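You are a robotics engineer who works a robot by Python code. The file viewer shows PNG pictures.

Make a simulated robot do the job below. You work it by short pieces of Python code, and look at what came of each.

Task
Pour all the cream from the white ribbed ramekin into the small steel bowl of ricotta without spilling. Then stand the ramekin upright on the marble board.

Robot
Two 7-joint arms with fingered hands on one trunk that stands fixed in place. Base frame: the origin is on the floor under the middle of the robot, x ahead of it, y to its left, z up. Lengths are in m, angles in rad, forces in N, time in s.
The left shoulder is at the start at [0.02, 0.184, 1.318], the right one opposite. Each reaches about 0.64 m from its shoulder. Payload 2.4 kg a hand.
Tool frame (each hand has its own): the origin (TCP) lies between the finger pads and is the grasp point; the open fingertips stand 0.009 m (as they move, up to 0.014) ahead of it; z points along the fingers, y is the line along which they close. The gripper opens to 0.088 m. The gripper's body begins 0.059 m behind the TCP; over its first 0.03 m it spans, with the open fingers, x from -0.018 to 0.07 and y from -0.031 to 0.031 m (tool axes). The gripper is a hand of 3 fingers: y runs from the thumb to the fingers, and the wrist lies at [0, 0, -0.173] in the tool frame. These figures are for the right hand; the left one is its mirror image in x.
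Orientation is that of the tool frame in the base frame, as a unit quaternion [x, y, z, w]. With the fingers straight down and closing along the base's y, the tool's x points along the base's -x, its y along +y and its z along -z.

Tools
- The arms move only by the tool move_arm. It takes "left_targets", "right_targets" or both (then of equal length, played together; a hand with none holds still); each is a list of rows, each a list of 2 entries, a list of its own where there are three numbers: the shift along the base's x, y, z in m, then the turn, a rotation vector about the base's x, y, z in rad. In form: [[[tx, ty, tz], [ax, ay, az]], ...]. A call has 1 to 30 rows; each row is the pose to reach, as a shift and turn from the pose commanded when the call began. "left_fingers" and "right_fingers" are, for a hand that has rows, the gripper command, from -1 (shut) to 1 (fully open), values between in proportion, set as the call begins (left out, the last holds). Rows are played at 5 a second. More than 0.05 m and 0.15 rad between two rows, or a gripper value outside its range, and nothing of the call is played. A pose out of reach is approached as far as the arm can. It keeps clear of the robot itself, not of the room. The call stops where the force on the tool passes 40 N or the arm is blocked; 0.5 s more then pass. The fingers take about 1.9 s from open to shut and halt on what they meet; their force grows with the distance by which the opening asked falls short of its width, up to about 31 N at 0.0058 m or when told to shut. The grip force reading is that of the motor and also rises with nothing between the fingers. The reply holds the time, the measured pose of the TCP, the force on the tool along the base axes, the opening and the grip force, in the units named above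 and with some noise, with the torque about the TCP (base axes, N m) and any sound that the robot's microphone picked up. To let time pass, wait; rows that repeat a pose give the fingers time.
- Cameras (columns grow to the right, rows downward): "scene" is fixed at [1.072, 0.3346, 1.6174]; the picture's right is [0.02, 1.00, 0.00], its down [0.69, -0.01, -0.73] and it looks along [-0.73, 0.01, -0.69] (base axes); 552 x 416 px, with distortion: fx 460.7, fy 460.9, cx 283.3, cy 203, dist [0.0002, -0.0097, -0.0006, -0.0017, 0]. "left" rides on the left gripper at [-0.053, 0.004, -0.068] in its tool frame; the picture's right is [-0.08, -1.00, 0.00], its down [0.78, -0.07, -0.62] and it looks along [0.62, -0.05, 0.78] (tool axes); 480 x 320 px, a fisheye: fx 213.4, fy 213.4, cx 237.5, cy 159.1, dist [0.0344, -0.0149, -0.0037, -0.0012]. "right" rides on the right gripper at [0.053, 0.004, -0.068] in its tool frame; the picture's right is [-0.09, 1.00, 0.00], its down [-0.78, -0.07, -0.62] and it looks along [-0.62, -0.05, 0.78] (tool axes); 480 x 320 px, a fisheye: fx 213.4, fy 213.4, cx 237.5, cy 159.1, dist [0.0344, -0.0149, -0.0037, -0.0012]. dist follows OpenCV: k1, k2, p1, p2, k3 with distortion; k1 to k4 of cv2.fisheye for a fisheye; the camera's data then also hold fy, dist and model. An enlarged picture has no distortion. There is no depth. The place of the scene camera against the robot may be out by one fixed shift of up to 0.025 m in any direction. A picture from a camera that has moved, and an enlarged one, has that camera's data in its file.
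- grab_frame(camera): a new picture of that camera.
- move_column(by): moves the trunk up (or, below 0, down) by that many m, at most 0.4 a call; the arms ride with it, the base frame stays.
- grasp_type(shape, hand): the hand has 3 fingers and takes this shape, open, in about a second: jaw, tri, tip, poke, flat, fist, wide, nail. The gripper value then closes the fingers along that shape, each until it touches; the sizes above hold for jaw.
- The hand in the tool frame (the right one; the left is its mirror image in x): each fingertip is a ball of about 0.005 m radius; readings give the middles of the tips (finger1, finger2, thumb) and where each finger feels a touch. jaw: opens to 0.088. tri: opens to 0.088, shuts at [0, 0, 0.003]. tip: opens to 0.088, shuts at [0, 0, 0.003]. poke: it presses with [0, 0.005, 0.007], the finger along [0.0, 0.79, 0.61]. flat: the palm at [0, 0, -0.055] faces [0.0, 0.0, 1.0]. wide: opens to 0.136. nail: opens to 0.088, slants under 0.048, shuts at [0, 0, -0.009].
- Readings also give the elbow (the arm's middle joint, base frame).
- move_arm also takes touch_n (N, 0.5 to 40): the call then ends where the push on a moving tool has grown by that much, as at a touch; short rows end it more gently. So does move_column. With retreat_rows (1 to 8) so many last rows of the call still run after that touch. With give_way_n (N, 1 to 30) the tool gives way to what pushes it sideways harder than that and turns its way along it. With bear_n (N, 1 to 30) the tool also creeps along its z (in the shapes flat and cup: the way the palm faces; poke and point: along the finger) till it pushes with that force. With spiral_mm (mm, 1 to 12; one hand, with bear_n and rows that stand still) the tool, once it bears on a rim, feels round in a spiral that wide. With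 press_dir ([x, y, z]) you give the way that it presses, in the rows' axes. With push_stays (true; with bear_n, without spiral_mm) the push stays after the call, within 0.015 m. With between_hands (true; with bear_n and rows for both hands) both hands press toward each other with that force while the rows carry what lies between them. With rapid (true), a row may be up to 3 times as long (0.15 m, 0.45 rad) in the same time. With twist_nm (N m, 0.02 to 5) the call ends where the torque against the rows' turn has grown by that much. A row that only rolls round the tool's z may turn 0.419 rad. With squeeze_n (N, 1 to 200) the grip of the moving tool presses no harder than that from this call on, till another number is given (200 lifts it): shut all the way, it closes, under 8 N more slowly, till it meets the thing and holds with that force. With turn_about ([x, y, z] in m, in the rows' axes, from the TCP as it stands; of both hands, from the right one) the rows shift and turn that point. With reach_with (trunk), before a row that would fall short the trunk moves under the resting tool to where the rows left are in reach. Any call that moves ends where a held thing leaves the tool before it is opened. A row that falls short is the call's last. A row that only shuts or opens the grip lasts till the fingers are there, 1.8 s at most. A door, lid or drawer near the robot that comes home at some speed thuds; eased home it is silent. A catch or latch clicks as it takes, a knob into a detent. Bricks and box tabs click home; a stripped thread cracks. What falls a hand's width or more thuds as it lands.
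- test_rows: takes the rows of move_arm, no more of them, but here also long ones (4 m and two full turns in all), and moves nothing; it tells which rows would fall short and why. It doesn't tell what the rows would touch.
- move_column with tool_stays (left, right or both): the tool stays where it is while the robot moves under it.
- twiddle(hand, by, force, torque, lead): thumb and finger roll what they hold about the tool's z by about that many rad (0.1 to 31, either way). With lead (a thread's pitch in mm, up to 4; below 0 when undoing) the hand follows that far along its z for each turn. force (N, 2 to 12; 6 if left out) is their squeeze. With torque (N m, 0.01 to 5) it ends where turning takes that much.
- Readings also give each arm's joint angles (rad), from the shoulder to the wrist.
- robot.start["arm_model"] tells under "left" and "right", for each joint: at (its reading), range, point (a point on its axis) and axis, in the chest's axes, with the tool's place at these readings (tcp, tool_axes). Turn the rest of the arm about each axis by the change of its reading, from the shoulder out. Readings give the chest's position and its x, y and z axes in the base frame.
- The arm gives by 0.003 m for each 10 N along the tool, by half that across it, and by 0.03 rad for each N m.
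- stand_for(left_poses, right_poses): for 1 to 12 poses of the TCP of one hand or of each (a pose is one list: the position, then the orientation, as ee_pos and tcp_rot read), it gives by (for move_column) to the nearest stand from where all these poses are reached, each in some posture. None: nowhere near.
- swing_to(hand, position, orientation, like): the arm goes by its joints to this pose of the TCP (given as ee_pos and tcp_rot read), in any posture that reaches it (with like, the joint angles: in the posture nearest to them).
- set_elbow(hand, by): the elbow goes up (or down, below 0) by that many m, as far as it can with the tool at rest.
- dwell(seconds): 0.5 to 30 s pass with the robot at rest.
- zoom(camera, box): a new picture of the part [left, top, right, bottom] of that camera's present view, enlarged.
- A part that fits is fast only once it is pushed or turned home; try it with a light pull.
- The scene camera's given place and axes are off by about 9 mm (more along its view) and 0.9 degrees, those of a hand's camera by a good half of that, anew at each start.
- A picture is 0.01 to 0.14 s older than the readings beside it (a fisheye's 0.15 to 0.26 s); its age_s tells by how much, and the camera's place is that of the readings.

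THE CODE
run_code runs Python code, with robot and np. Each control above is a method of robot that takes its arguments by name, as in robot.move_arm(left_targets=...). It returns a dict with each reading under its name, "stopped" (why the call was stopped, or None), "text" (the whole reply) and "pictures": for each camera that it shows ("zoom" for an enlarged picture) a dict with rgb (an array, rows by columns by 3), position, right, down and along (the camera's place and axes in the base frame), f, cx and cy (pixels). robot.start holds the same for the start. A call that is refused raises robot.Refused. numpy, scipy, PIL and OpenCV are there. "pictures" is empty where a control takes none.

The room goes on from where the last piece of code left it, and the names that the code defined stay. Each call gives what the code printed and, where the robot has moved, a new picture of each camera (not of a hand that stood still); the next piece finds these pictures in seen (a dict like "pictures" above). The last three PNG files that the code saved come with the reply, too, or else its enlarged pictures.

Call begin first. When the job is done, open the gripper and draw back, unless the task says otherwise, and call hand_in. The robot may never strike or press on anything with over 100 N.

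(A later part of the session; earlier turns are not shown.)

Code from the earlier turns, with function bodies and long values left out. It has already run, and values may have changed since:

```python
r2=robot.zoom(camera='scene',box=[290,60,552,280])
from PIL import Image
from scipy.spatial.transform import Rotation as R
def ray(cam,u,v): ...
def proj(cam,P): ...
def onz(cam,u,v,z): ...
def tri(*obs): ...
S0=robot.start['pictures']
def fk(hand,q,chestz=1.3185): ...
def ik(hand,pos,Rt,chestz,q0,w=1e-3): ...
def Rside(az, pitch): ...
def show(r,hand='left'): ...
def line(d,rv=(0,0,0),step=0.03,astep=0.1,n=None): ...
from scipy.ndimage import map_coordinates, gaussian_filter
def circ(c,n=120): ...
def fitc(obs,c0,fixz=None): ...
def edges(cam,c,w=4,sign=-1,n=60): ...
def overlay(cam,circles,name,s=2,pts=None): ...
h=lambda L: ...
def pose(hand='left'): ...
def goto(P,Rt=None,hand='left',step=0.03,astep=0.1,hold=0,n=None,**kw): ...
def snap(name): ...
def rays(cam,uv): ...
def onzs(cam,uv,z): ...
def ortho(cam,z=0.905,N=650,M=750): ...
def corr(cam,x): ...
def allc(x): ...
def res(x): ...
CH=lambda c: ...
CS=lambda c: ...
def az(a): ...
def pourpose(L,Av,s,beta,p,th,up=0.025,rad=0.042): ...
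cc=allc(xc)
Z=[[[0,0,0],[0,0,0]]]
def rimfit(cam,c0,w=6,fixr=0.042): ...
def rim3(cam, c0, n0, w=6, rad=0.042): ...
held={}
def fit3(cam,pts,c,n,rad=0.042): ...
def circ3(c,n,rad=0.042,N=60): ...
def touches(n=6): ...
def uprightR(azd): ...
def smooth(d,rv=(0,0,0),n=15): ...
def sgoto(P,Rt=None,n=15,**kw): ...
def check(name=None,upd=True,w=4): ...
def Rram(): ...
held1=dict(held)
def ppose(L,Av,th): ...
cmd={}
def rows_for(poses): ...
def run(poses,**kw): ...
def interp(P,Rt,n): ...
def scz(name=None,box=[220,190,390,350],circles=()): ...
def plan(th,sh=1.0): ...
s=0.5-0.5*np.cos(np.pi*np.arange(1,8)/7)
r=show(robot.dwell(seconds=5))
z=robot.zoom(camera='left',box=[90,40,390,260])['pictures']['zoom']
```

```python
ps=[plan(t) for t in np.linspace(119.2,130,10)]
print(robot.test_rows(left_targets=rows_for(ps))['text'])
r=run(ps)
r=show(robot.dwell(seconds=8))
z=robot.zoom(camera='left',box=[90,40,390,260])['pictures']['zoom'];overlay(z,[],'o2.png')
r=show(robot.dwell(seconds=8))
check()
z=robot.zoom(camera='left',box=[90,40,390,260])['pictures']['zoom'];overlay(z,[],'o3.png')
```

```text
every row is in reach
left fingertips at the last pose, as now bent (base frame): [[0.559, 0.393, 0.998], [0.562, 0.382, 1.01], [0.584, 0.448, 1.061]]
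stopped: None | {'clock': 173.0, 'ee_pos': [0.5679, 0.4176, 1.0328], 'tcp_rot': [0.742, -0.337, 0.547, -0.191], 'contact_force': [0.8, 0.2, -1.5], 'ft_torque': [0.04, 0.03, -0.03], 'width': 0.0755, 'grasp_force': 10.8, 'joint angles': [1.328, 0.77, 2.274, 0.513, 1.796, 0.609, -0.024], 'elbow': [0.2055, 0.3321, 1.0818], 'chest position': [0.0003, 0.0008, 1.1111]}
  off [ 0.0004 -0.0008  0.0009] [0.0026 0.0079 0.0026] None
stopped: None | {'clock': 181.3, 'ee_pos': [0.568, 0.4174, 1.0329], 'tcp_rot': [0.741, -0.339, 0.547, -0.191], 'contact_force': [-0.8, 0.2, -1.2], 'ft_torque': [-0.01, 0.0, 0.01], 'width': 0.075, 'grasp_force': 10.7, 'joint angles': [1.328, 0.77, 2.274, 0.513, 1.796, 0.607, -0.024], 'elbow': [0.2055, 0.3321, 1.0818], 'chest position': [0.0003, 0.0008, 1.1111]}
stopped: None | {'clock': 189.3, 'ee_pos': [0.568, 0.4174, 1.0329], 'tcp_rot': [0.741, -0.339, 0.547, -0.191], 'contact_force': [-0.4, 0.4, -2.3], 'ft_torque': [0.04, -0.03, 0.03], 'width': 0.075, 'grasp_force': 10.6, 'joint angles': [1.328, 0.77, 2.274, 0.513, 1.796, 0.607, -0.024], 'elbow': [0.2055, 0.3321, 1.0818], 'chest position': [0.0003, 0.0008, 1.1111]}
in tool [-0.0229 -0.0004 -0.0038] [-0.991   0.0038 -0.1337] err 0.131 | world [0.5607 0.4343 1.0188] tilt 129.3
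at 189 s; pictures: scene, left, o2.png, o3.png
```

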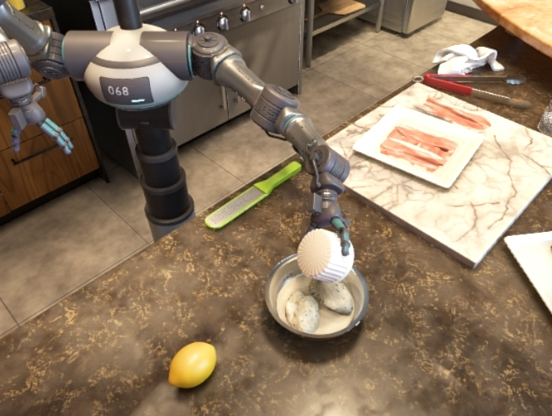

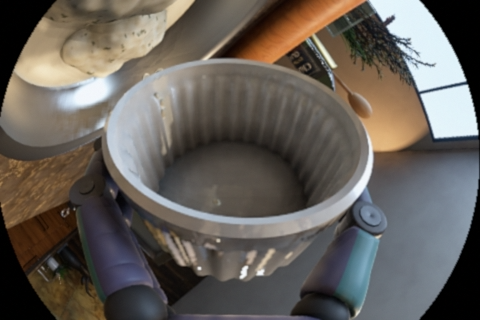

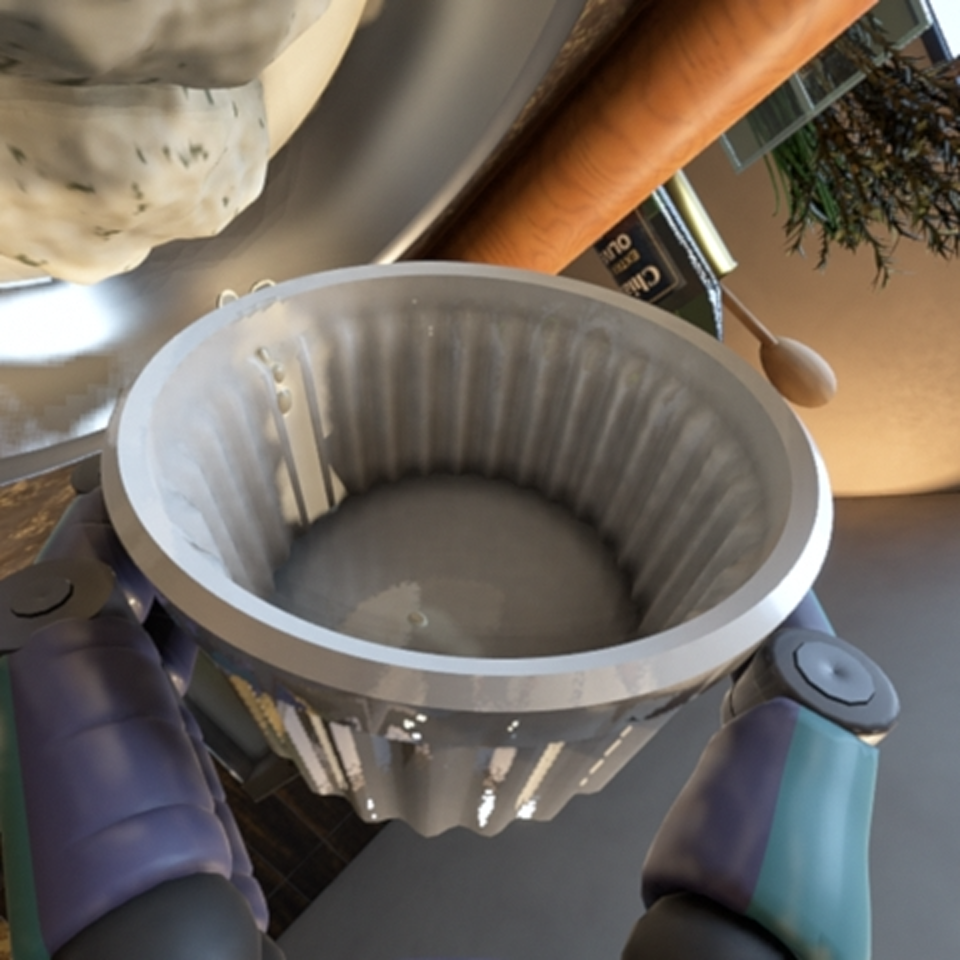

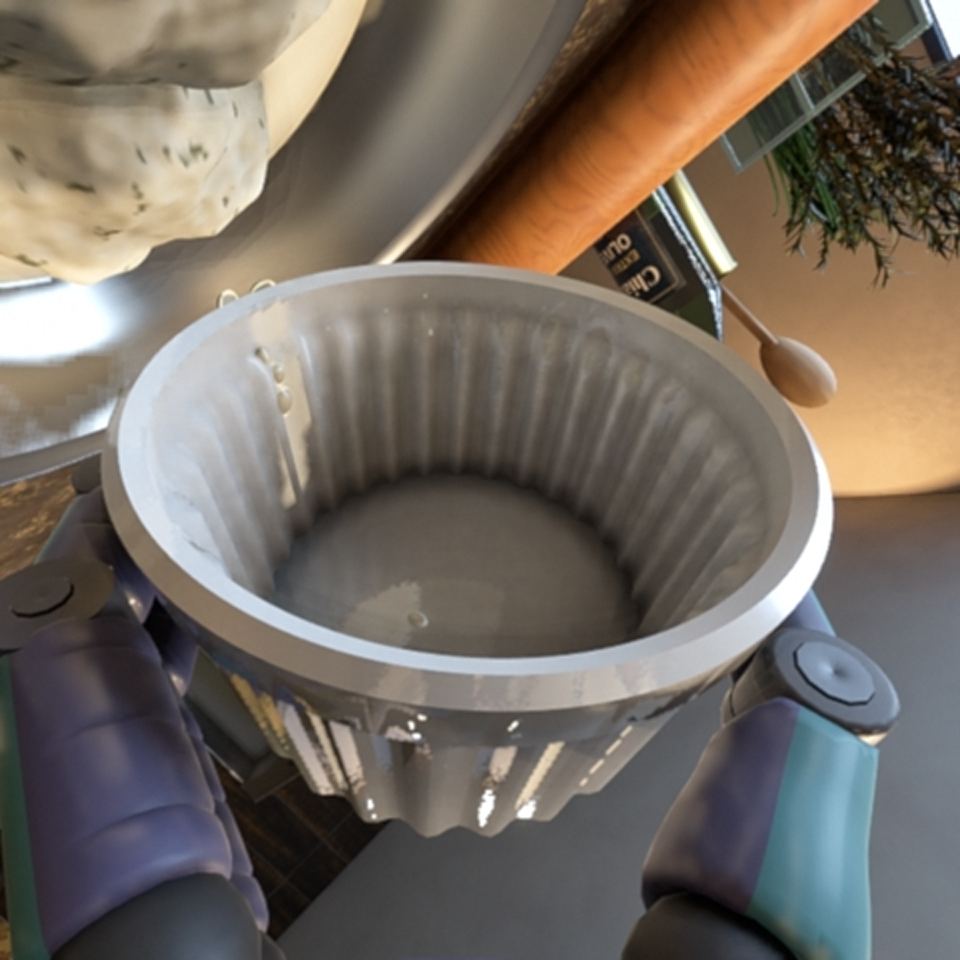

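```python
def up(th):
    P,Rt=plan(th); return P+[0,0,0.006*min(1,(130-th)/30)],Rt
r=run([up(t) for t in np.linspace(127,66,22)])
r=run([up(t) for t in np.linspace(63,0,24)])
r=show(robot.dwell(seconds=4))
check('o1.png')
zb=CS(r2['pictures']['zoom'])
print('board corner',tri((cc[5],156,159.5),(zb,378,388)))
B={}
for n,(u,v,z) in dict(b1=(46,184,.93),b2=(378,388,.93),b3=(268,43,.93),p1=(146,166,.95),p2=(329,241,.95),p3=(396,145,.95),p4=(229,86,.95)).items(): B[n]=onz(zb,u,v,z);print(n,B[n])
tgt=np.array([0.368,0.680])
for a,b in [('b1','b2'),('p1','p2')]:
    d=(B[b]-B[a])[:2];d/=np.linalg.norm(d);print(a,b,np.degrees(np.arctan2(d[1],d[0])),d[0]*(tgt-B[a][:2])[1]-d[1]*(tgt-B[a][:2])[0])
overlay(zb,[[*tgt,0.93,0.037],[*tgt,0.98,0.042]],'o2.png')
def level(xy,zrim,azd):
    Rt=R.from_euler('z',azd,degrees=True).as_matrix()@Rram().T
    return np.array([xy[0],xy[1],zrim])-Rt@held1['c'],Rt
held1=dict(held)
for cz in (1.11,1.07):
    q=np.array(r['left_joint angles'])
    for xy,zr,a in [((0.52,0.47),1.07,48),((0.44,0.58),1.07,52),(tgt,1.05,56),(tgt,0.98,56)]:
        P,Rt=level(xy,zr,a);q,e=ik('left',P,Rt,cz,q);print(cz,P.round(3),q.round(2),round(e,4),fk('left',q,cz)[2][[3,5]].round(3).tolist())
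```

```text
stopped: None | {'clock': 194.0, 'ee_pos': [0.5829, 0.3735, 1.0323], 'tcp_rot': [-0.618, 0.62, -0.174, 0.451], 'contact_force': [0.1, 0.3, -1.3], 'ft_torque': [0.0, 0.0, -0.01], 'width': 0.075, 'grasp_force': 11.0, 'joint angles': [1.583, 0.648, 1.627, 0.738, 0.902, 0.777, 0.347], 'elbow': [0.2247, 0.3083, 1.1154], 'chest position': [0.0004, 0.0007, 1.1111]}
  off [ 0.0007 -0.0005  0.001 ] [-0.0013  0.0004 -0.0014] None
stopped: None | {'clock': 199.7, 'ee_pos': [0.5795, 0.368, 1.013], 'tcp_rot': [-0.272, 0.7, 0.242, 0.614], 'contact_force': [0.5, 0.2, -2.1], 'ft_torque': [-0.01, 0.0, -0.02], 'width': 0.0747, 'grasp_force': 10.7, 'joint angles': [1.557, 0.496, 1.134, 0.784, 0.257, 0.976, 0.293], 'elbow': [0.2435, 0.2752, 1.0986], 'chest position': [0.0003, 0.0008, 1.1111]}
  off [ 0.0007 -0.0014  0.0007] [-0.0006  0.0012 -0.0045] None
stopped: None | {'clock': 203.7, 'ee_pos': [0.5795, 0.3681, 1.0129], 'tcp_rot': [-0.273, 0.7, 0.242, 0.614], 'contact_force': [0.0, 0.0, -1.6], 'ft_torque': [0.02, 0.04, 0.0], 'width': 0.0747, 'grasp_force': 10.4, 'joint angles': [1.557, 0.496, 1.134, 0.782, 0.257, 0.976, 0.293], 'elbow': [0.2435, 0.2752, 1.0986], 'chest position': [0.0004, 0.0007, 1.1111]}
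in tool [-0.0227 -0.0003 -0.0035] [-0.993   0.0036 -0.1177] err 0.105 | world [0.5794 0.3674 1.0359] tilt 0.6
board corner (array([0.5008, 0.7165, 0.9301]), [0.0006710914201310795, 0.0006710914201312318])
b1 [0.1723 0.396  0.93  ]
b2 [0.5011 0.7158 0.93  ]
b3 [-0.1874  0.7562  0.93  ]
p1 [0.161  0.5218 0.95  ]
p2 [0.3032 0.715  0.95  ]
p3 [0.1146 0.8533 0.95  ]
p4 [-0.0283  0.6618  0.95  ]
b1 b2 44.20865913325931 0.0671267362375918
p1 p2 53.6387647454803 -0.07294704292110177
1.11 [0.52  0.471 1.047] [1.71 0.88 1.11 1.1  0.21 1.   0.25] 0.0 [[0.19, 0.354, 1.122], [0.405, 0.343, 1.067]]
1.11 [0.44  0.581 1.047] [1.76 1.23 1.09 1.18 0.1  0.82 0.23] 0.0 [[0.122, 0.402, 1.118], [0.334, 0.445, 1.067]]
1.11 [0.368 0.681 1.027] [ 1.66  1.34  1.08  0.87 -0.03  0.49  0.41] 0.0 [[0.099, 0.411, 1.105], [0.272, 0.538, 1.047]]
1.11 [0.368 0.681 0.957] [ 1.29  1.17  1.11  0.61 -0.28  0.46  0.93] 0.0 [[0.128, 0.395, 1.067], [0.272, 0.538, 0.977]]
1.07 [0.52  0.471 1.047] [1.8  0.9  1.13 1.13 0.28 1.   0.12] 0.0 [[0.185, 0.356, 1.098], [0.405, 0.343, 1.067]]
1.07 [0.44  0.581 1.047] [1.88 1.25 1.12 1.2  0.2  0.83 0.05] 0.0 [[0.117, 0.403, 1.089], [0.334, 0.445, 1.067]]
1.07 [0.368 0.681 1.027] [1.82 1.38 1.09 0.92 0.15 0.49 0.09] 0.0 [[0.09, 0.414, 1.076], [0.272, 0.538, 1.047]]
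1.07 [0.368 0.681 0.957] [ 1.49  1.28  1.11  0.79 -0.15  0.48  0.63] 0.0 [[0.109, 0.407, 1.052], [0.272, 0.538, 0.977]]
at 204 s; pictures: scene, left, o1.png, o2.png
```

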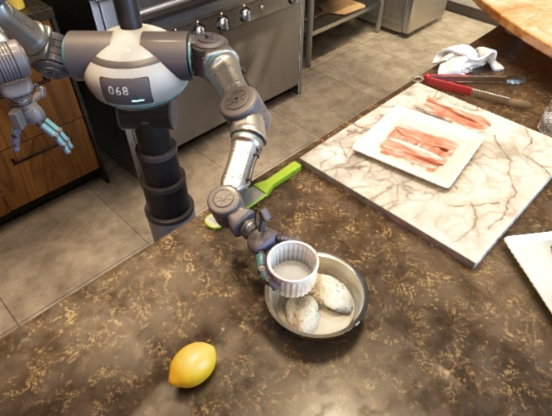

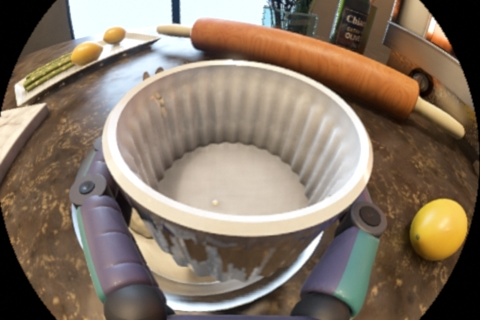

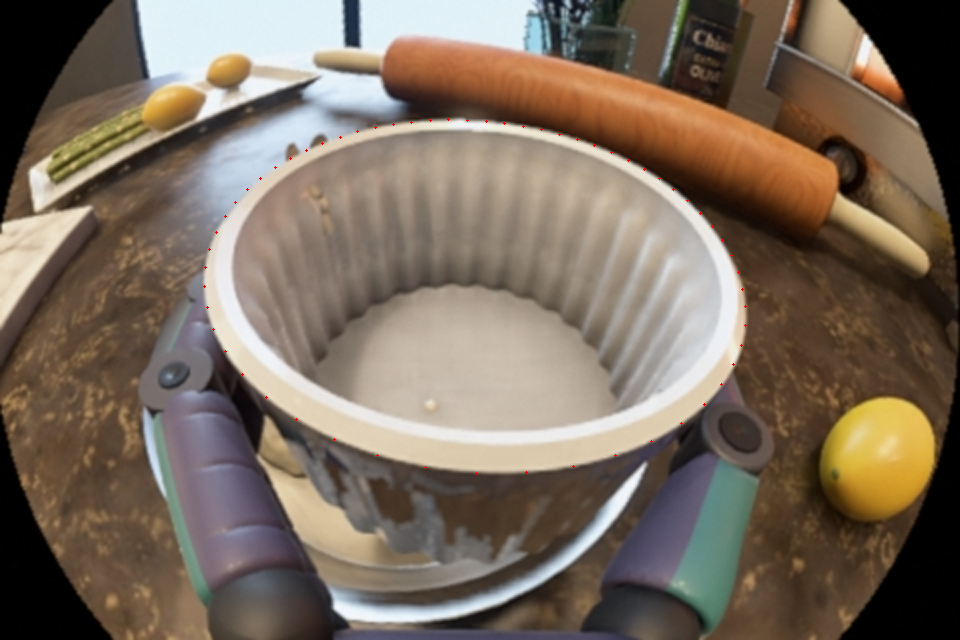

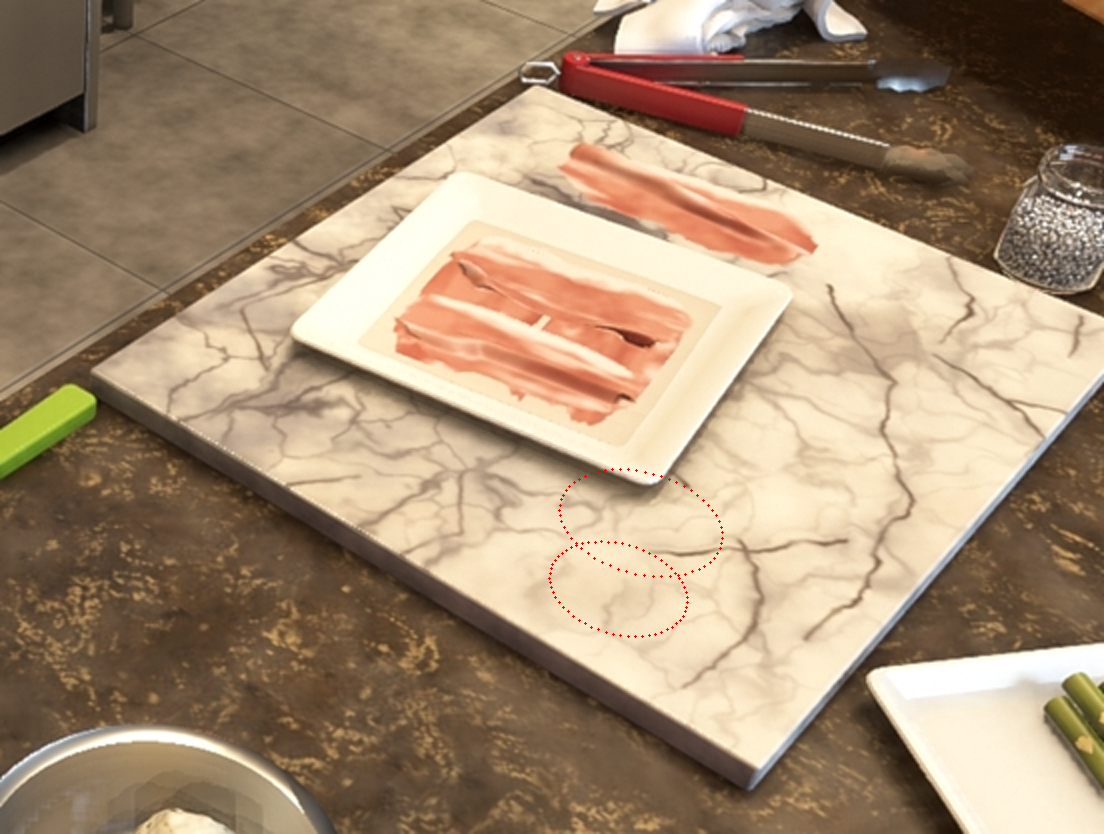

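```python
r=run(interp(*level((0.565,0.38),1.09,45),10))
r=run(interp(*level((0.45,0.565),1.09,54),20))
r=show(robot.move_column(by=-0.03));cmd['p']=cmd['p']+[0,0,-0.03]
r=run(interp(*level(tgt,1.04,60),16))
r=run(interp(*level(tgt,1.0,60),10))
r=show(robot.dwell(seconds=1))
check()
p,Rc=pose()
scz('o1.png',box=[300,90,520,280],circles=[circ3(p+Rc@held['c'],Rc@held['n']),[*tgt,0.93,0.037]])
```

```text
stopped: None | {'clock': 205.9, 'ee_pos': [0.5668, 0.38, 1.0689], 'tcp_rot': [-0.284, 0.692, 0.255, 0.613], 'contact_force': [0.3, -0.1, -1.2], 'ft_torque': [0.02, -0.02, -0.02], 'width': 0.075, 'grasp_force': 11.3, 'joint angles': [1.714, 0.606, 1.136, 0.972, 0.319, 1.077, 0.183], 'elbow': [0.2311, 0.2992, 1.1282], 'chest position': [0.0004, 0.0007, 1.1111]}
  off [ 0.0015 -0.0009  0.0018] [ 0.0001  0.0015 -0.0019] None
stopped: None | {'clock': 210.1, 'ee_pos': [0.4507, 0.5655, 1.0687], 'tcp_rot': [-0.335, 0.668, 0.3, 0.593], 'contact_force': [0.3, 0.0, -1.0], 'ft_torque': [-0.01, 0.01, -0.01], 'width': 0.075, 'grasp_force': 10.8, 'joint angles': [1.866, 1.171, 1.021, 1.203, 0.188, 0.908, 0.18], 'elbow': [0.1342, 0.3967, 1.1316], 'chest position': [0.0003, 0.0009, 1.1111]}
  off [ 0.0005 -0.0004  0.0016] [ 0.0007 -0.0006 -0.0093] None
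stopped: None | {'clock': 211.2, 'ee_pos': [0.4507, 0.5647, 1.0389], 'tcp_rot': [-0.337, 0.667, 0.301, 0.593], 'contact_force': [-0.2, 1.1, -0.9], 'ft_torque': [0.05, 0.01, -0.02], 'width': 0.0753, 'grasp_force': 11.2, 'joint angles': [1.847, 1.175, 1.044, 1.201, 0.183, 0.908, 0.176], 'elbow': [0.1327, 0.3937, 1.1006], 'chest position': [0.0007, 0.0001, 1.0829]}
stopped: None | {'clock': 214.6, 'ee_pos': [0.37, 0.6787, 1.0191], 'tcp_rot': [-0.373, 0.649, 0.332, 0.574], 'contact_force': [0.1, 0.6, -1.4], 'ft_torque': [0.0, -0.01, -0.01], 'width': 0.0753, 'grasp_force': 10.9, 'joint angles': [1.799, 1.319, 0.988, 0.902, 0.12, 0.585, 0.26], 'elbow': [0.1016, 0.4105, 1.0869], 'chest position': [0.0007, 0.0001, 1.0829]}
  off [ 0.0019 -0.0022  0.002 ] [-0.003   0.0007 -0.0011] None
stopped: None | {'clock': 216.9, 'ee_pos': [0.3681, 0.6806, 0.9788], 'tcp_rot': [-0.373, 0.648, 0.334, 0.574], 'contact_force': [0.0, -0.3, -0.9], 'ft_torque': [-0.03, 0.01, 0.0], 'width': 0.0753, 'grasp_force': 11.1, 'joint angles': [1.623, 1.26, 0.97, 0.819, 0.009, 0.569, 0.531], 'elbow': [0.1145, 0.4034, 1.0732], 'chest position': [0.0007, 0.0001, 1.0829]}
  off [ 0.     -0.0003  0.0017] [0.0003 0.0011 0.002 ] None
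stopped: None | {'clock': 217.9, 'ee_pos': [0.3683, 0.6806, 0.9789], 'tcp_rot': [-0.374, 0.648, 0.334, 0.573], 'contact_force': [0.3, -0.6, -1.7], 'ft_torque': [0.0, -0.01, -0.03], 'width': 0.0753, 'grasp_force': 10.9, 'joint angles': [1.623, 1.26, 0.97, 0.82, 0.009, 0.569, 0.529], 'elbow': [0.1145, 0.4034, 1.0732], 'chest position': [0.0007, 0.0001, 1.0829]}
in tool [-0.0226 -0.0005 -0.0038] [-0.9917  0.0035 -0.1286] err 0.145 | world [0.3683 0.6794 1.0018] tilt 0.5
at 218 s; pictures: scene, right, left, o1.png
```

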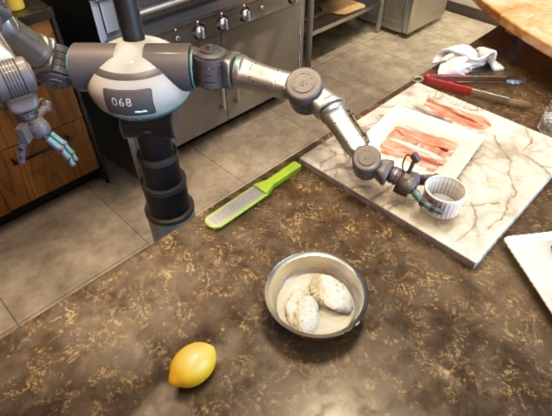

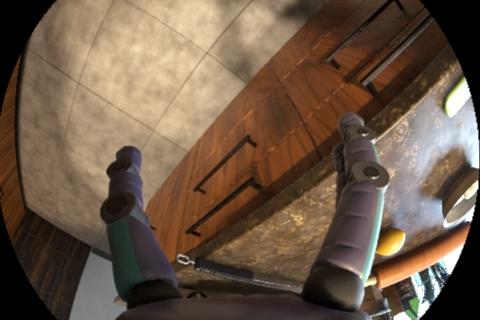

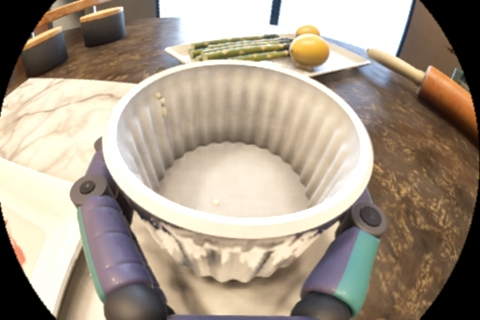

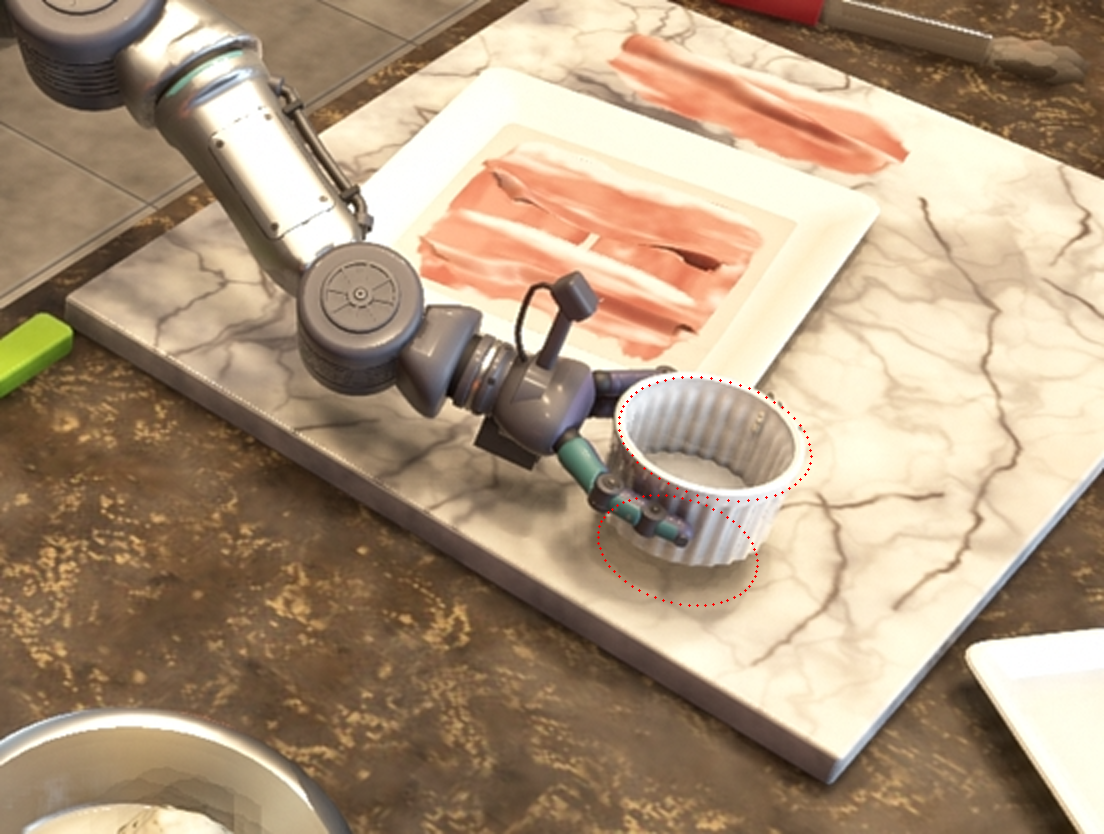

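```python
z=scz(box=[300,90,520,280])
p,Rc=pose();W=p-0.173*Rc[:,2];print(W)
for hh in (0.04,0.035,0.03,0.025,0.02,0,-0.02,-0.025,-0.03,-0.035,-0.04):
    q=(proj(z,circ([W[0],W[1],W[2]+hh,0.031]))+.5)*2
    print(hh,q.mean(0).round(0),q.min(0).round(0),q.max(0).round(0))
```

```text
[0.283  0.5315 0.9996]
0.04 [373. 256.] [306. 217.] [439. 296.]
0.035 [371. 265.] [305. 225.] [438. 305.]
0.03 [370. 273.] [304. 234.] [436. 314.]
0.025 [368. 282.] [303. 242.] [434. 322.]
0.02 [367. 290.] [302. 251.] [433. 331.]
0 [362. 323.] [297. 283.] [426. 364.]
-0.02 [356. 355.] [293. 315.] [420. 396.]
-0.025 [355. 363.] [291. 323.] [418. 404.]
-0.03 [354. 371.] [290. 331.] [417. 412.]
-0.035 [352. 379.] [289. 339.] [415. 419.]
-0.04 [351. 386.] [288. 346.] [414. 427.]
at 218 s; pictures: 215_zoom.png
```

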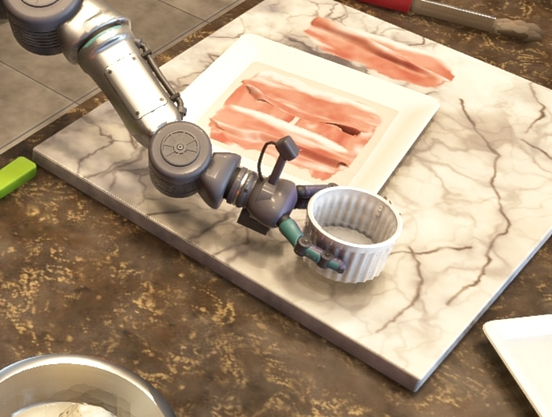

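```python
r=show(robot.move_arm(left_targets=smooth([0,0,-0.014],n=6)))
r=show(robot.move_arm(left_targets=line([0,0,-0.013],n=13),touch_n=2.5))
r=show(robot.dwell(seconds=2))
check();print(r['left_touch'])
```

```text
stopped: None | {'clock': 219.5, 'ee_pos': [0.3684, 0.6789, 0.9646], 'tcp_rot': [-0.373, 0.649, 0.333, 0.573], 'contact_force': [0.8, -0.3, -1.6], 'ft_torque': [-0.02, -0.01, -0.01], 'width': 0.0748, 'grasp_force': 11.0, 'joint angles': [1.555, 1.232, 0.967, 0.78, -0.024, 0.564, 0.621], 'elbow': [0.1206, 0.4013, 1.0664], 'chest position': [0.0008, 0.0001, 1.0829]}
stopped: stopped in row 7 (left hand): the force on the tool changed by as much as was asked; the commanded pose now lies on the row's line, as far along as the tool got | {'clock': 221.4, 'ee_pos': [0.3694, 0.6799, 0.9596], 'tcp_rot': [-0.374, 0.648, 0.334, 0.574], 'contact_force': [0.1, -1.7, -0.4], 'ft_torque': [0.02, -0.04, 0.02], 'width': 0.0748, 'grasp_force': 11.5, 'joint angles': [1.531, 1.218, 0.965, 0.759, -0.033, 0.559, 0.654], 'elbow': [0.1216, 0.401, 1.0613], 'chest position': [0.0007, -0.0, 1.0829]}
stopped: None | {'clock': 223.4, 'ee_pos': [0.3694, 0.68, 0.9597], 'tcp_rot': [-0.373, 0.648, 0.333, 0.574], 'contact_force': [-0.4, -0.8, -0.1], 'ft_torque': [0.04, -0.02, -0.03], 'width': 0.0748, 'grasp_force': 11.0, 'joint angles': [1.531, 1.218, 0.965, 0.759, -0.033, 0.56, 0.654], 'elbow': [0.1216, 0.401, 1.0613], 'chest position': [0.0007, -0.0, 1.0829]}
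in tool [-0.0224 -0.0007 -0.0039] [-0.9895  0.0017 -0.1449] err 0.188 | world [0.3694 0.6786 0.9824] tilt 1.5
[[-0.0075, 0.0403, 0.0015], [0.0065, 0.0397, 0.0026], [0.0001, -0.041, -0.0062]]
at 223 s; pictures: scene, left
```

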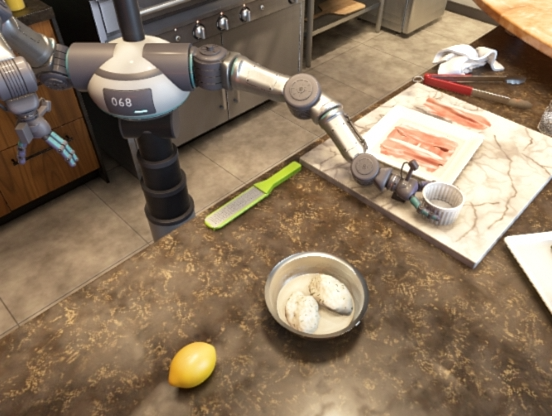

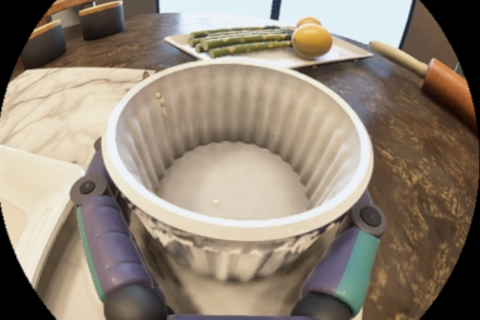

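```python
r=show(robot.move_arm(left_targets=line([0,0,-0.001],n=3)))
r=show(robot.dwell(seconds=2));check()
if r['left_contact_force'][2]>0.2:
    r=show(robot.move_arm(left_targets=Z*5,left_fingers=0.45))
    r=show(robot.dwell(seconds=1));check();print(r['left_fingertips'],r.get('left_touch'))
z=scz(box=[370,140,490,240])
```

```text
stopped: None | {'clock': 224.2, 'ee_pos': [0.3694, 0.68, 0.9592], 'tcp_rot': [-0.373, 0.648, 0.333, 0.574], 'contact_force': [0.2, 0.8, 3.1], 'ft_torque': [0.01, 0.04, -0.03], 'width': 0.0748, 'grasp_force': 11.0, 'joint angles': [1.522, 1.211, 0.965, 0.747, -0.035, 0.557, 0.665], 'elbow': [0.1246, 0.399, 1.0619], 'chest position': [0.0004, -0.0004, 1.0829]}
stopped: None | {'clock': 226.2, 'ee_pos': [0.3695, 0.68, 0.9592], 'tcp_rot': [-0.373, 0.648, 0.333, 0.575], 'contact_force': [-0.6, 0.7, 3.2], 'ft_torque': [0.0, -0.01, 0.02], 'width': 0.0748, 'grasp_force': 10.5, 'joint angles': [1.522, 1.211, 0.965, 0.747, -0.033, 0.555, 0.663], 'elbow': [0.1246, 0.399, 1.0619], 'chest position': [0.0004, -0.0003, 1.0829]}
in tool [-0.023  -0.0004 -0.0041] [-0.9902  0.0035 -0.1398] err 0.159 | world [0.3693 0.6786 0.9826] tilt 1.3
stopped: None | {'clock': 229.1, 'ee_pos': [0.368, 0.6806, 0.9589], 'tcp_rot': [-0.373, 0.648, 0.334, 0.574], 'contact_force': [-0.4, 0.1, 0.2], 'ft_torque': [0.02, -0.02, 0.0], 'width': 0.0951, 'grasp_force': 0.3, 'joint angles': [1.524, 1.213, 0.965, 0.747, -0.031, 0.555, 0.661], 'elbow': [0.1216, 0.4017, 1.0627], 'chest position': [0.0006, -0.0, 1.0829]}
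stopped: None | {'clock': 230.1, 'ee_pos': [0.368, 0.6806, 0.9589], 'tcp_rot': [-0.373, 0.648, 0.334, 0.574], 'contact_force': [-0.9, 0.2, -0.1], 'ft_torque': [0.02, -0.01, -0.02], 'width': 0.0951, 'grasp_force': 0.2, 'joint angles': [1.524, 1.213, 0.965, 0.747, -0.031, 0.555, 0.661], 'elbow': [0.1216, 0.4017, 1.0627], 'chest position': [0.0006, -0.0, 1.0829]}
in tool [-0.0235  0.0002 -0.0039] [-0.9901  0.0049 -0.1406] err 0.161 | world [0.3674 0.6798 0.9827] tilt 1.3
[[-0.0079, 0.0549, 0.0006], [0.008, 0.055, 0.0005], [-0.0004, -0.056, 0.0]] None
at 230 s; pictures: scene, left, 227_zoom.png
```

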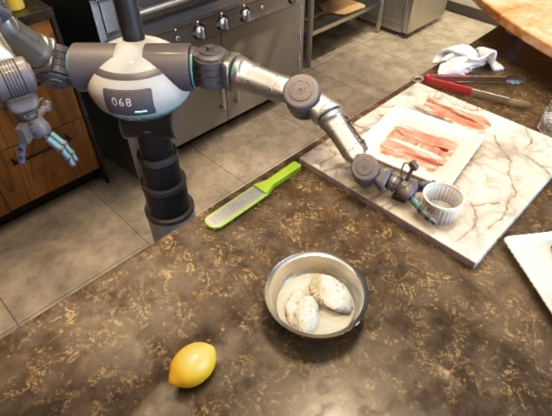

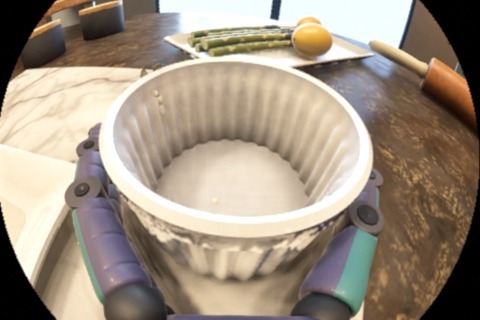

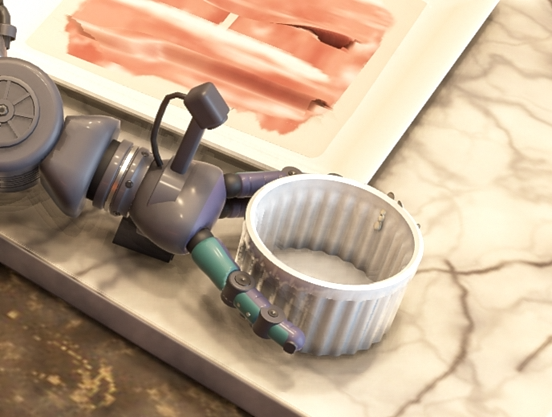

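```python
r=show(robot.move_arm(left_targets=smooth(-0.06*az(60)+[0,0,0.012],n=12),touch_n=5))
r=show(robot.move_arm(left_targets=smooth(-0.02*az(60)+[0,0,0.13],n=10)))
r=show(robot.move_column(by=0.06))
r=goto([0.36,0.58,1.15],Rside(55,35),step=0.02,astep=0.07)
r=show(robot.dwell(seconds=1))
z=robot.zoom(camera='left',box=[130,50,350,250])['pictures']['zoom'];overlay(z,[],'o1.png')
scz('o2.png',box=[370,140,490,240])
r=goto([0.47,0.35,1.13],Rside(20,35),step=0.025,astep=0.07)
r=show(robot.dwell(seconds=1))
z=robot.zoom(camera='left',box=[110,20,370,280])['pictures']['zoom'];overlay(z,[],'o3.png')
```

```text
stopped: None | {'clock': 233.4, 'ee_pos': [0.339, 0.6297, 0.9717], 'tcp_rot': [-0.373, 0.648, 0.334, 0.575], 'contact_force': [0.0, 0.1, -0.2], 'ft_torque': [0.03, 0.01, -0.01], 'width': 0.0951, 'grasp_force': 0.1, 'joint angles': [1.745, 1.527, 0.995, 1.391, -0.08, 0.902, 0.403], 'elbow': [0.0539, 0.423, 1.0743], 'chest position': [0.0006, -0.0, 1.0829]}
stopped: None | {'clock': 235.8, 'ee_pos': [0.3296, 0.6115, 1.1], 'tcp_rot': [-0.373, 0.649, 0.333, 0.573], 'contact_force': [0.6, -0.4, 0.0], 'ft_torque': [-0.01, -0.03, -0.02], 'width': 0.0951, 'grasp_force': 0.1, 'joint angles': [2.04, 1.651, 1.304, 1.599, 0.232, 1.042, -0.312], 'elbow': [0.0245, 0.4252, 1.0779], 'chest position': [0.0006, -0.0, 1.0829]}
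stopped: None | {'clock': 237.1, 'ee_pos': [0.3294, 0.6113, 1.1597], 'tcp_rot': [-0.373, 0.649, 0.333, 0.573], 'contact_force': [-0.3, -0.4, 0.1], 'ft_torque': [-0.02, -0.01, -0.01], 'width': 0.0951, 'grasp_force': 0.0, 'joint angles': [1.96, 1.651, 1.375, 1.597, 0.234, 1.038, -0.304], 'elbow': [0.0273, 0.4236, 1.1403], 'chest position': [0.0003, -0.0008, 1.1416]}
stopped: None | {'clock': 239.1, 'ee_pos': [0.3597, 0.5812, 1.1499], 'tcp_rot': [-0.409, 0.786, 0.213, 0.413], 'contact_force': [0.4, 0.1, 0.5], 'ft_torque': [-0.02, 0.02, 0.0], 'width': 0.0951, 'grasp_force': 0.1, 'joint angles': [2.059, 1.422, 1.459, 1.326, 0.843, 1.274, -0.747], 'elbow': [0.0751, 0.415, 1.1692], 'chest position': [0.0003, -0.0009, 1.1417]}
stopped: None | {'clock': 240.1, 'ee_pos': [0.3596, 0.5812, 1.1501], 'tcp_rot': [-0.409, 0.785, 0.213, 0.414], 'contact_force': [0.7, -0.1, 0.3], 'ft_torque': [-0.02, 0.01, -0.02], 'width': 0.0951, 'grasp_force': 0.1, 'joint angles': [2.059, 1.422, 1.459, 1.328, 0.843, 1.272, -0.745], 'elbow': [0.0751, 0.415, 1.1692], 'chest position': [0.0002, -0.0008, 1.1417]}
stopped: None | {'clock': 242.6, 'ee_pos': [0.4693, 0.3485, 1.1308], 'tcp_rot': [-0.156, 0.873, 0.084, 0.454], 'contact_force': [-0.5, 0.1, 0.2], 'ft_torque': [0.0, -0.02, 0.01], 'width': 0.0951, 'grasp_force': 0.1, 'joint angles': [1.986, 1.126, 1.382, 1.672, 0.988, 1.155, -0.569], 'elbow': [0.1378, 0.3888, 1.1861], 'chest position': [0.0003, -0.0009, 1.1417]}
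stopped: None | {'clock': 243.6, 'ee_pos': [0.4683, 0.3482, 1.1314], 'tcp_rot': [-0.156, 0.873, 0.084, 0.454], 'contact_force': [0.0, 0.2, -0.5], 'ft_torque': [0.03, 0.0, 0.01], 'width': 0.0951, 'grasp_force': 0.1, 'joint angles': [1.986, 1.127, 1.382, 1.672, 0.988, 1.155, -0.571], 'elbow': [0.1378, 0.3888, 1.1861], 'chest position': [0.0003, -0.0009, 1.1417]}
at 244 s; pictures: scene, right, left, o1.png, o2.png, o3.png
```

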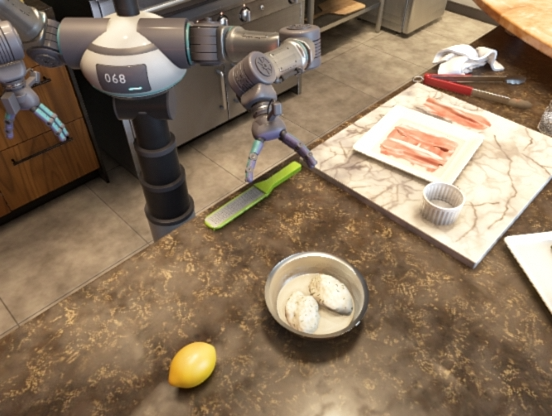

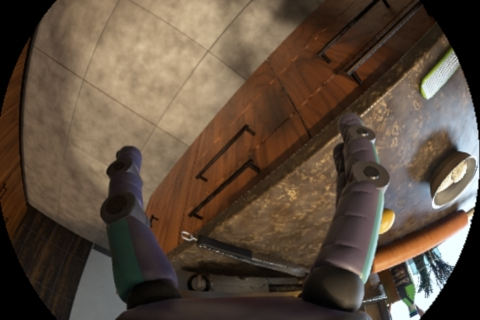

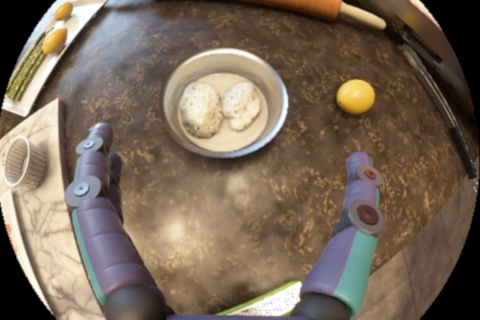

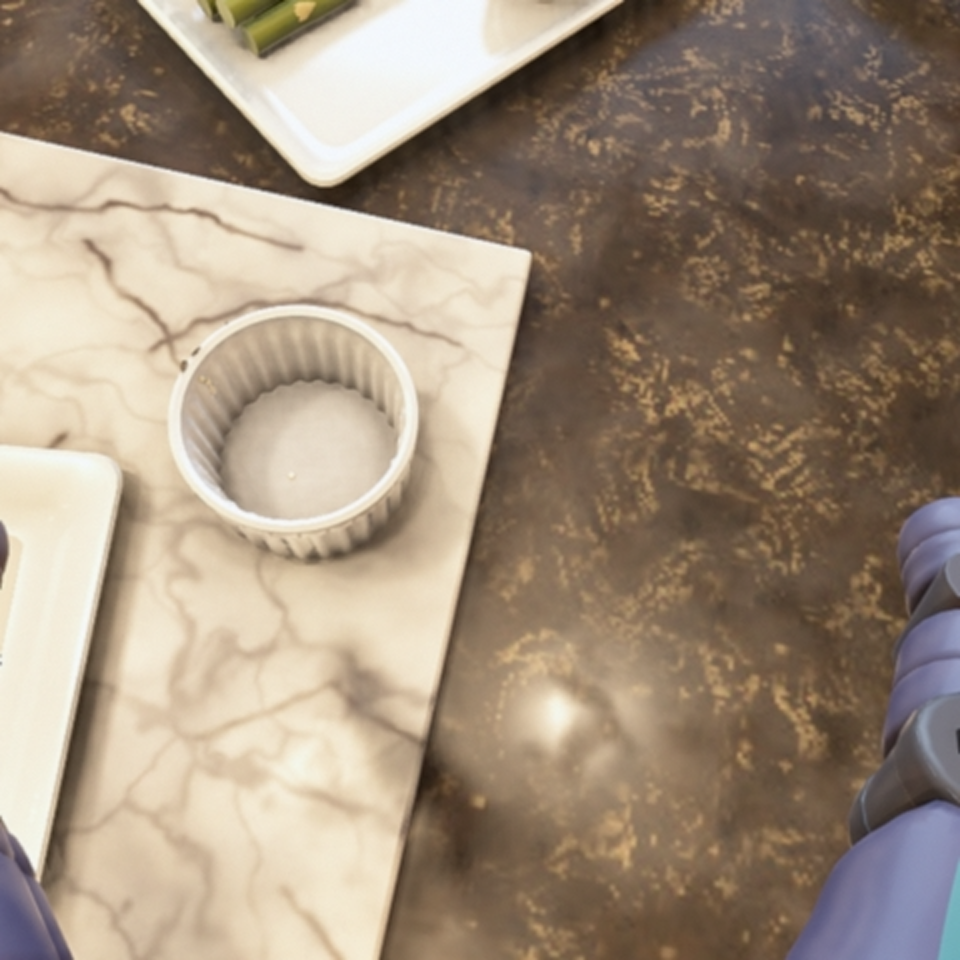

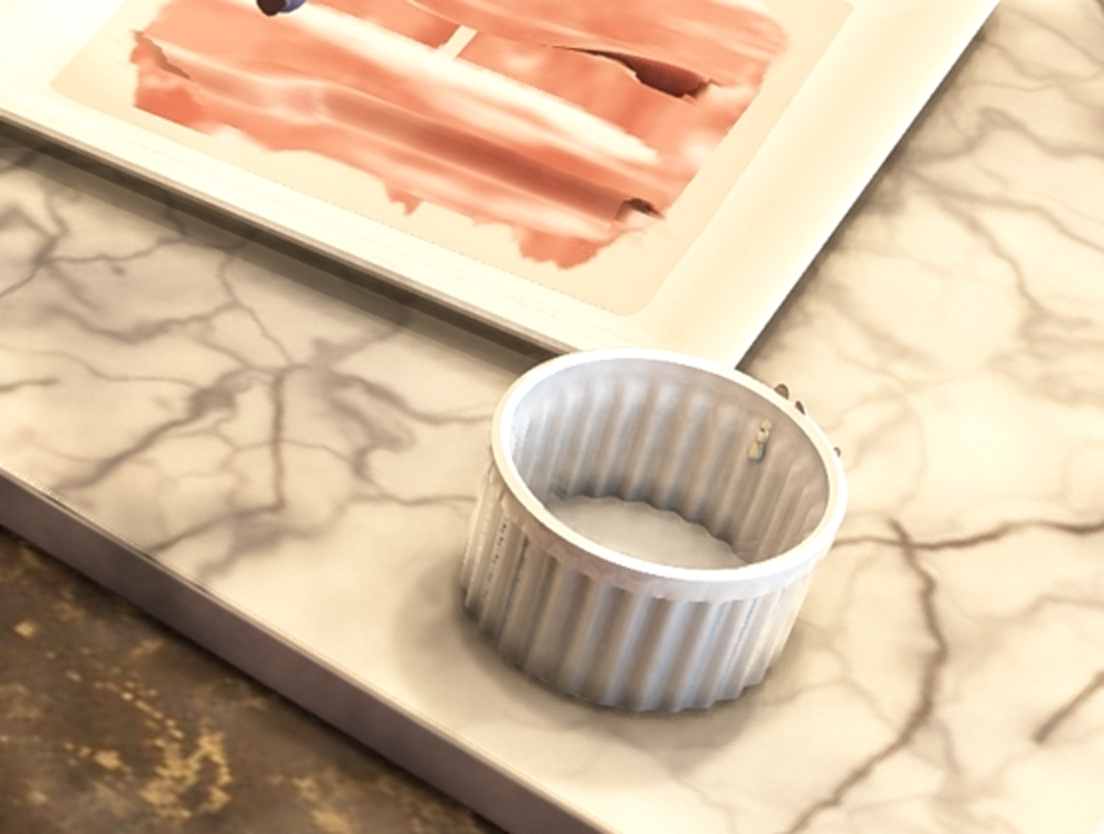

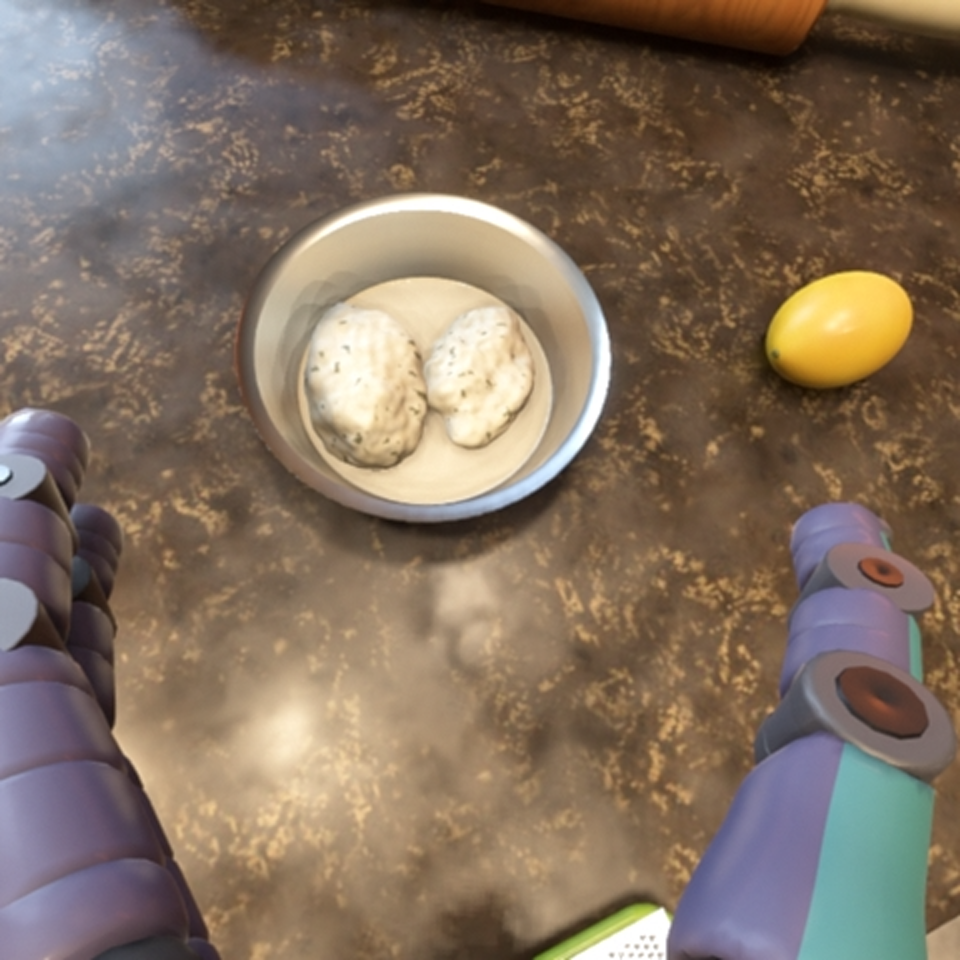

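```python
r=goto([0.39,0.31,1.14],None,left_fingers=1)
r=show(robot.move_column(by=0.15))
r=show(robot.dwell(seconds=2))
a=S0['scene']['rgb'];b=robot.grab_frame(camera='scene')['pictures']['scene']['rgb']
d=np.clip(np.abs(gaussian_filter(a.astype(float),(0.7,0.7,0))-gaussian_filter(b.astype(float),(0.7,0.7,0)))*3,0,255).astype(np.uint8)
Image.fromarray(d).resize((1104,832)).save('diff.png')
scz('o1.png',box=[180,200,400,360])
```

```text
stopped: None | {'clock': 244.7, 'ee_pos': [0.3903, 0.3099, 1.1404], 'tcp_rot': [-0.156, 0.873, 0.084, 0.454], 'contact_force': [-0.6, -0.7, -0.2], 'ft_torque': [-0.01, 0.04, 0.03], 'width': 0.1339, 'grasp_force': 0.1, 'joint angles': [2.11, 1.292, 1.403, 2.136, 0.991, 1.421, -0.384], 'elbow': [0.1022, 0.4055, 1.1824], 'chest position': [0.0004, -0.0009, 1.1417]}
stopped: None | {'clock': 247.1, 'ee_pos': [0.3908, 0.31, 1.2893], 'tcp_rot': [-0.156, 0.873, 0.084, 0.454], 'contact_force': [-0.4, 0.1, -0.3], 'ft_torque': [-0.01, 0.01, 0.03], 'width': 0.1359, 'grasp_force': 0.0, 'joint angles': [2.065, 1.295, 1.447, 2.136, 0.984, 1.426, -0.389], 'elbow': [0.0976, 0.4081, 1.331], 'chest position': [-0.0001, -0.0, 1.2923]}
stopped: None | {'clock': 249.1, 'ee_pos': [0.3909, 0.3096, 1.2902], 'tcp_rot': [-0.156, 0.873, 0.084, 0.454], 'contact_force': [-0.7, -1.1, -0.4], 'ft_torque': [-0.01, 0.02, -0.04], 'width': 0.1359, 'grasp_force': 0.1, 'joint angles': [2.066, 1.293, 1.447, 2.136, 0.984, 1.428, -0.391], 'elbow': [0.1011, 0.4072, 1.3344], 'chest position': [-0.0001, -0.0001, 1.2924]}
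at 249 s; pictures: scene, right, left, diff.png, o1.png
```

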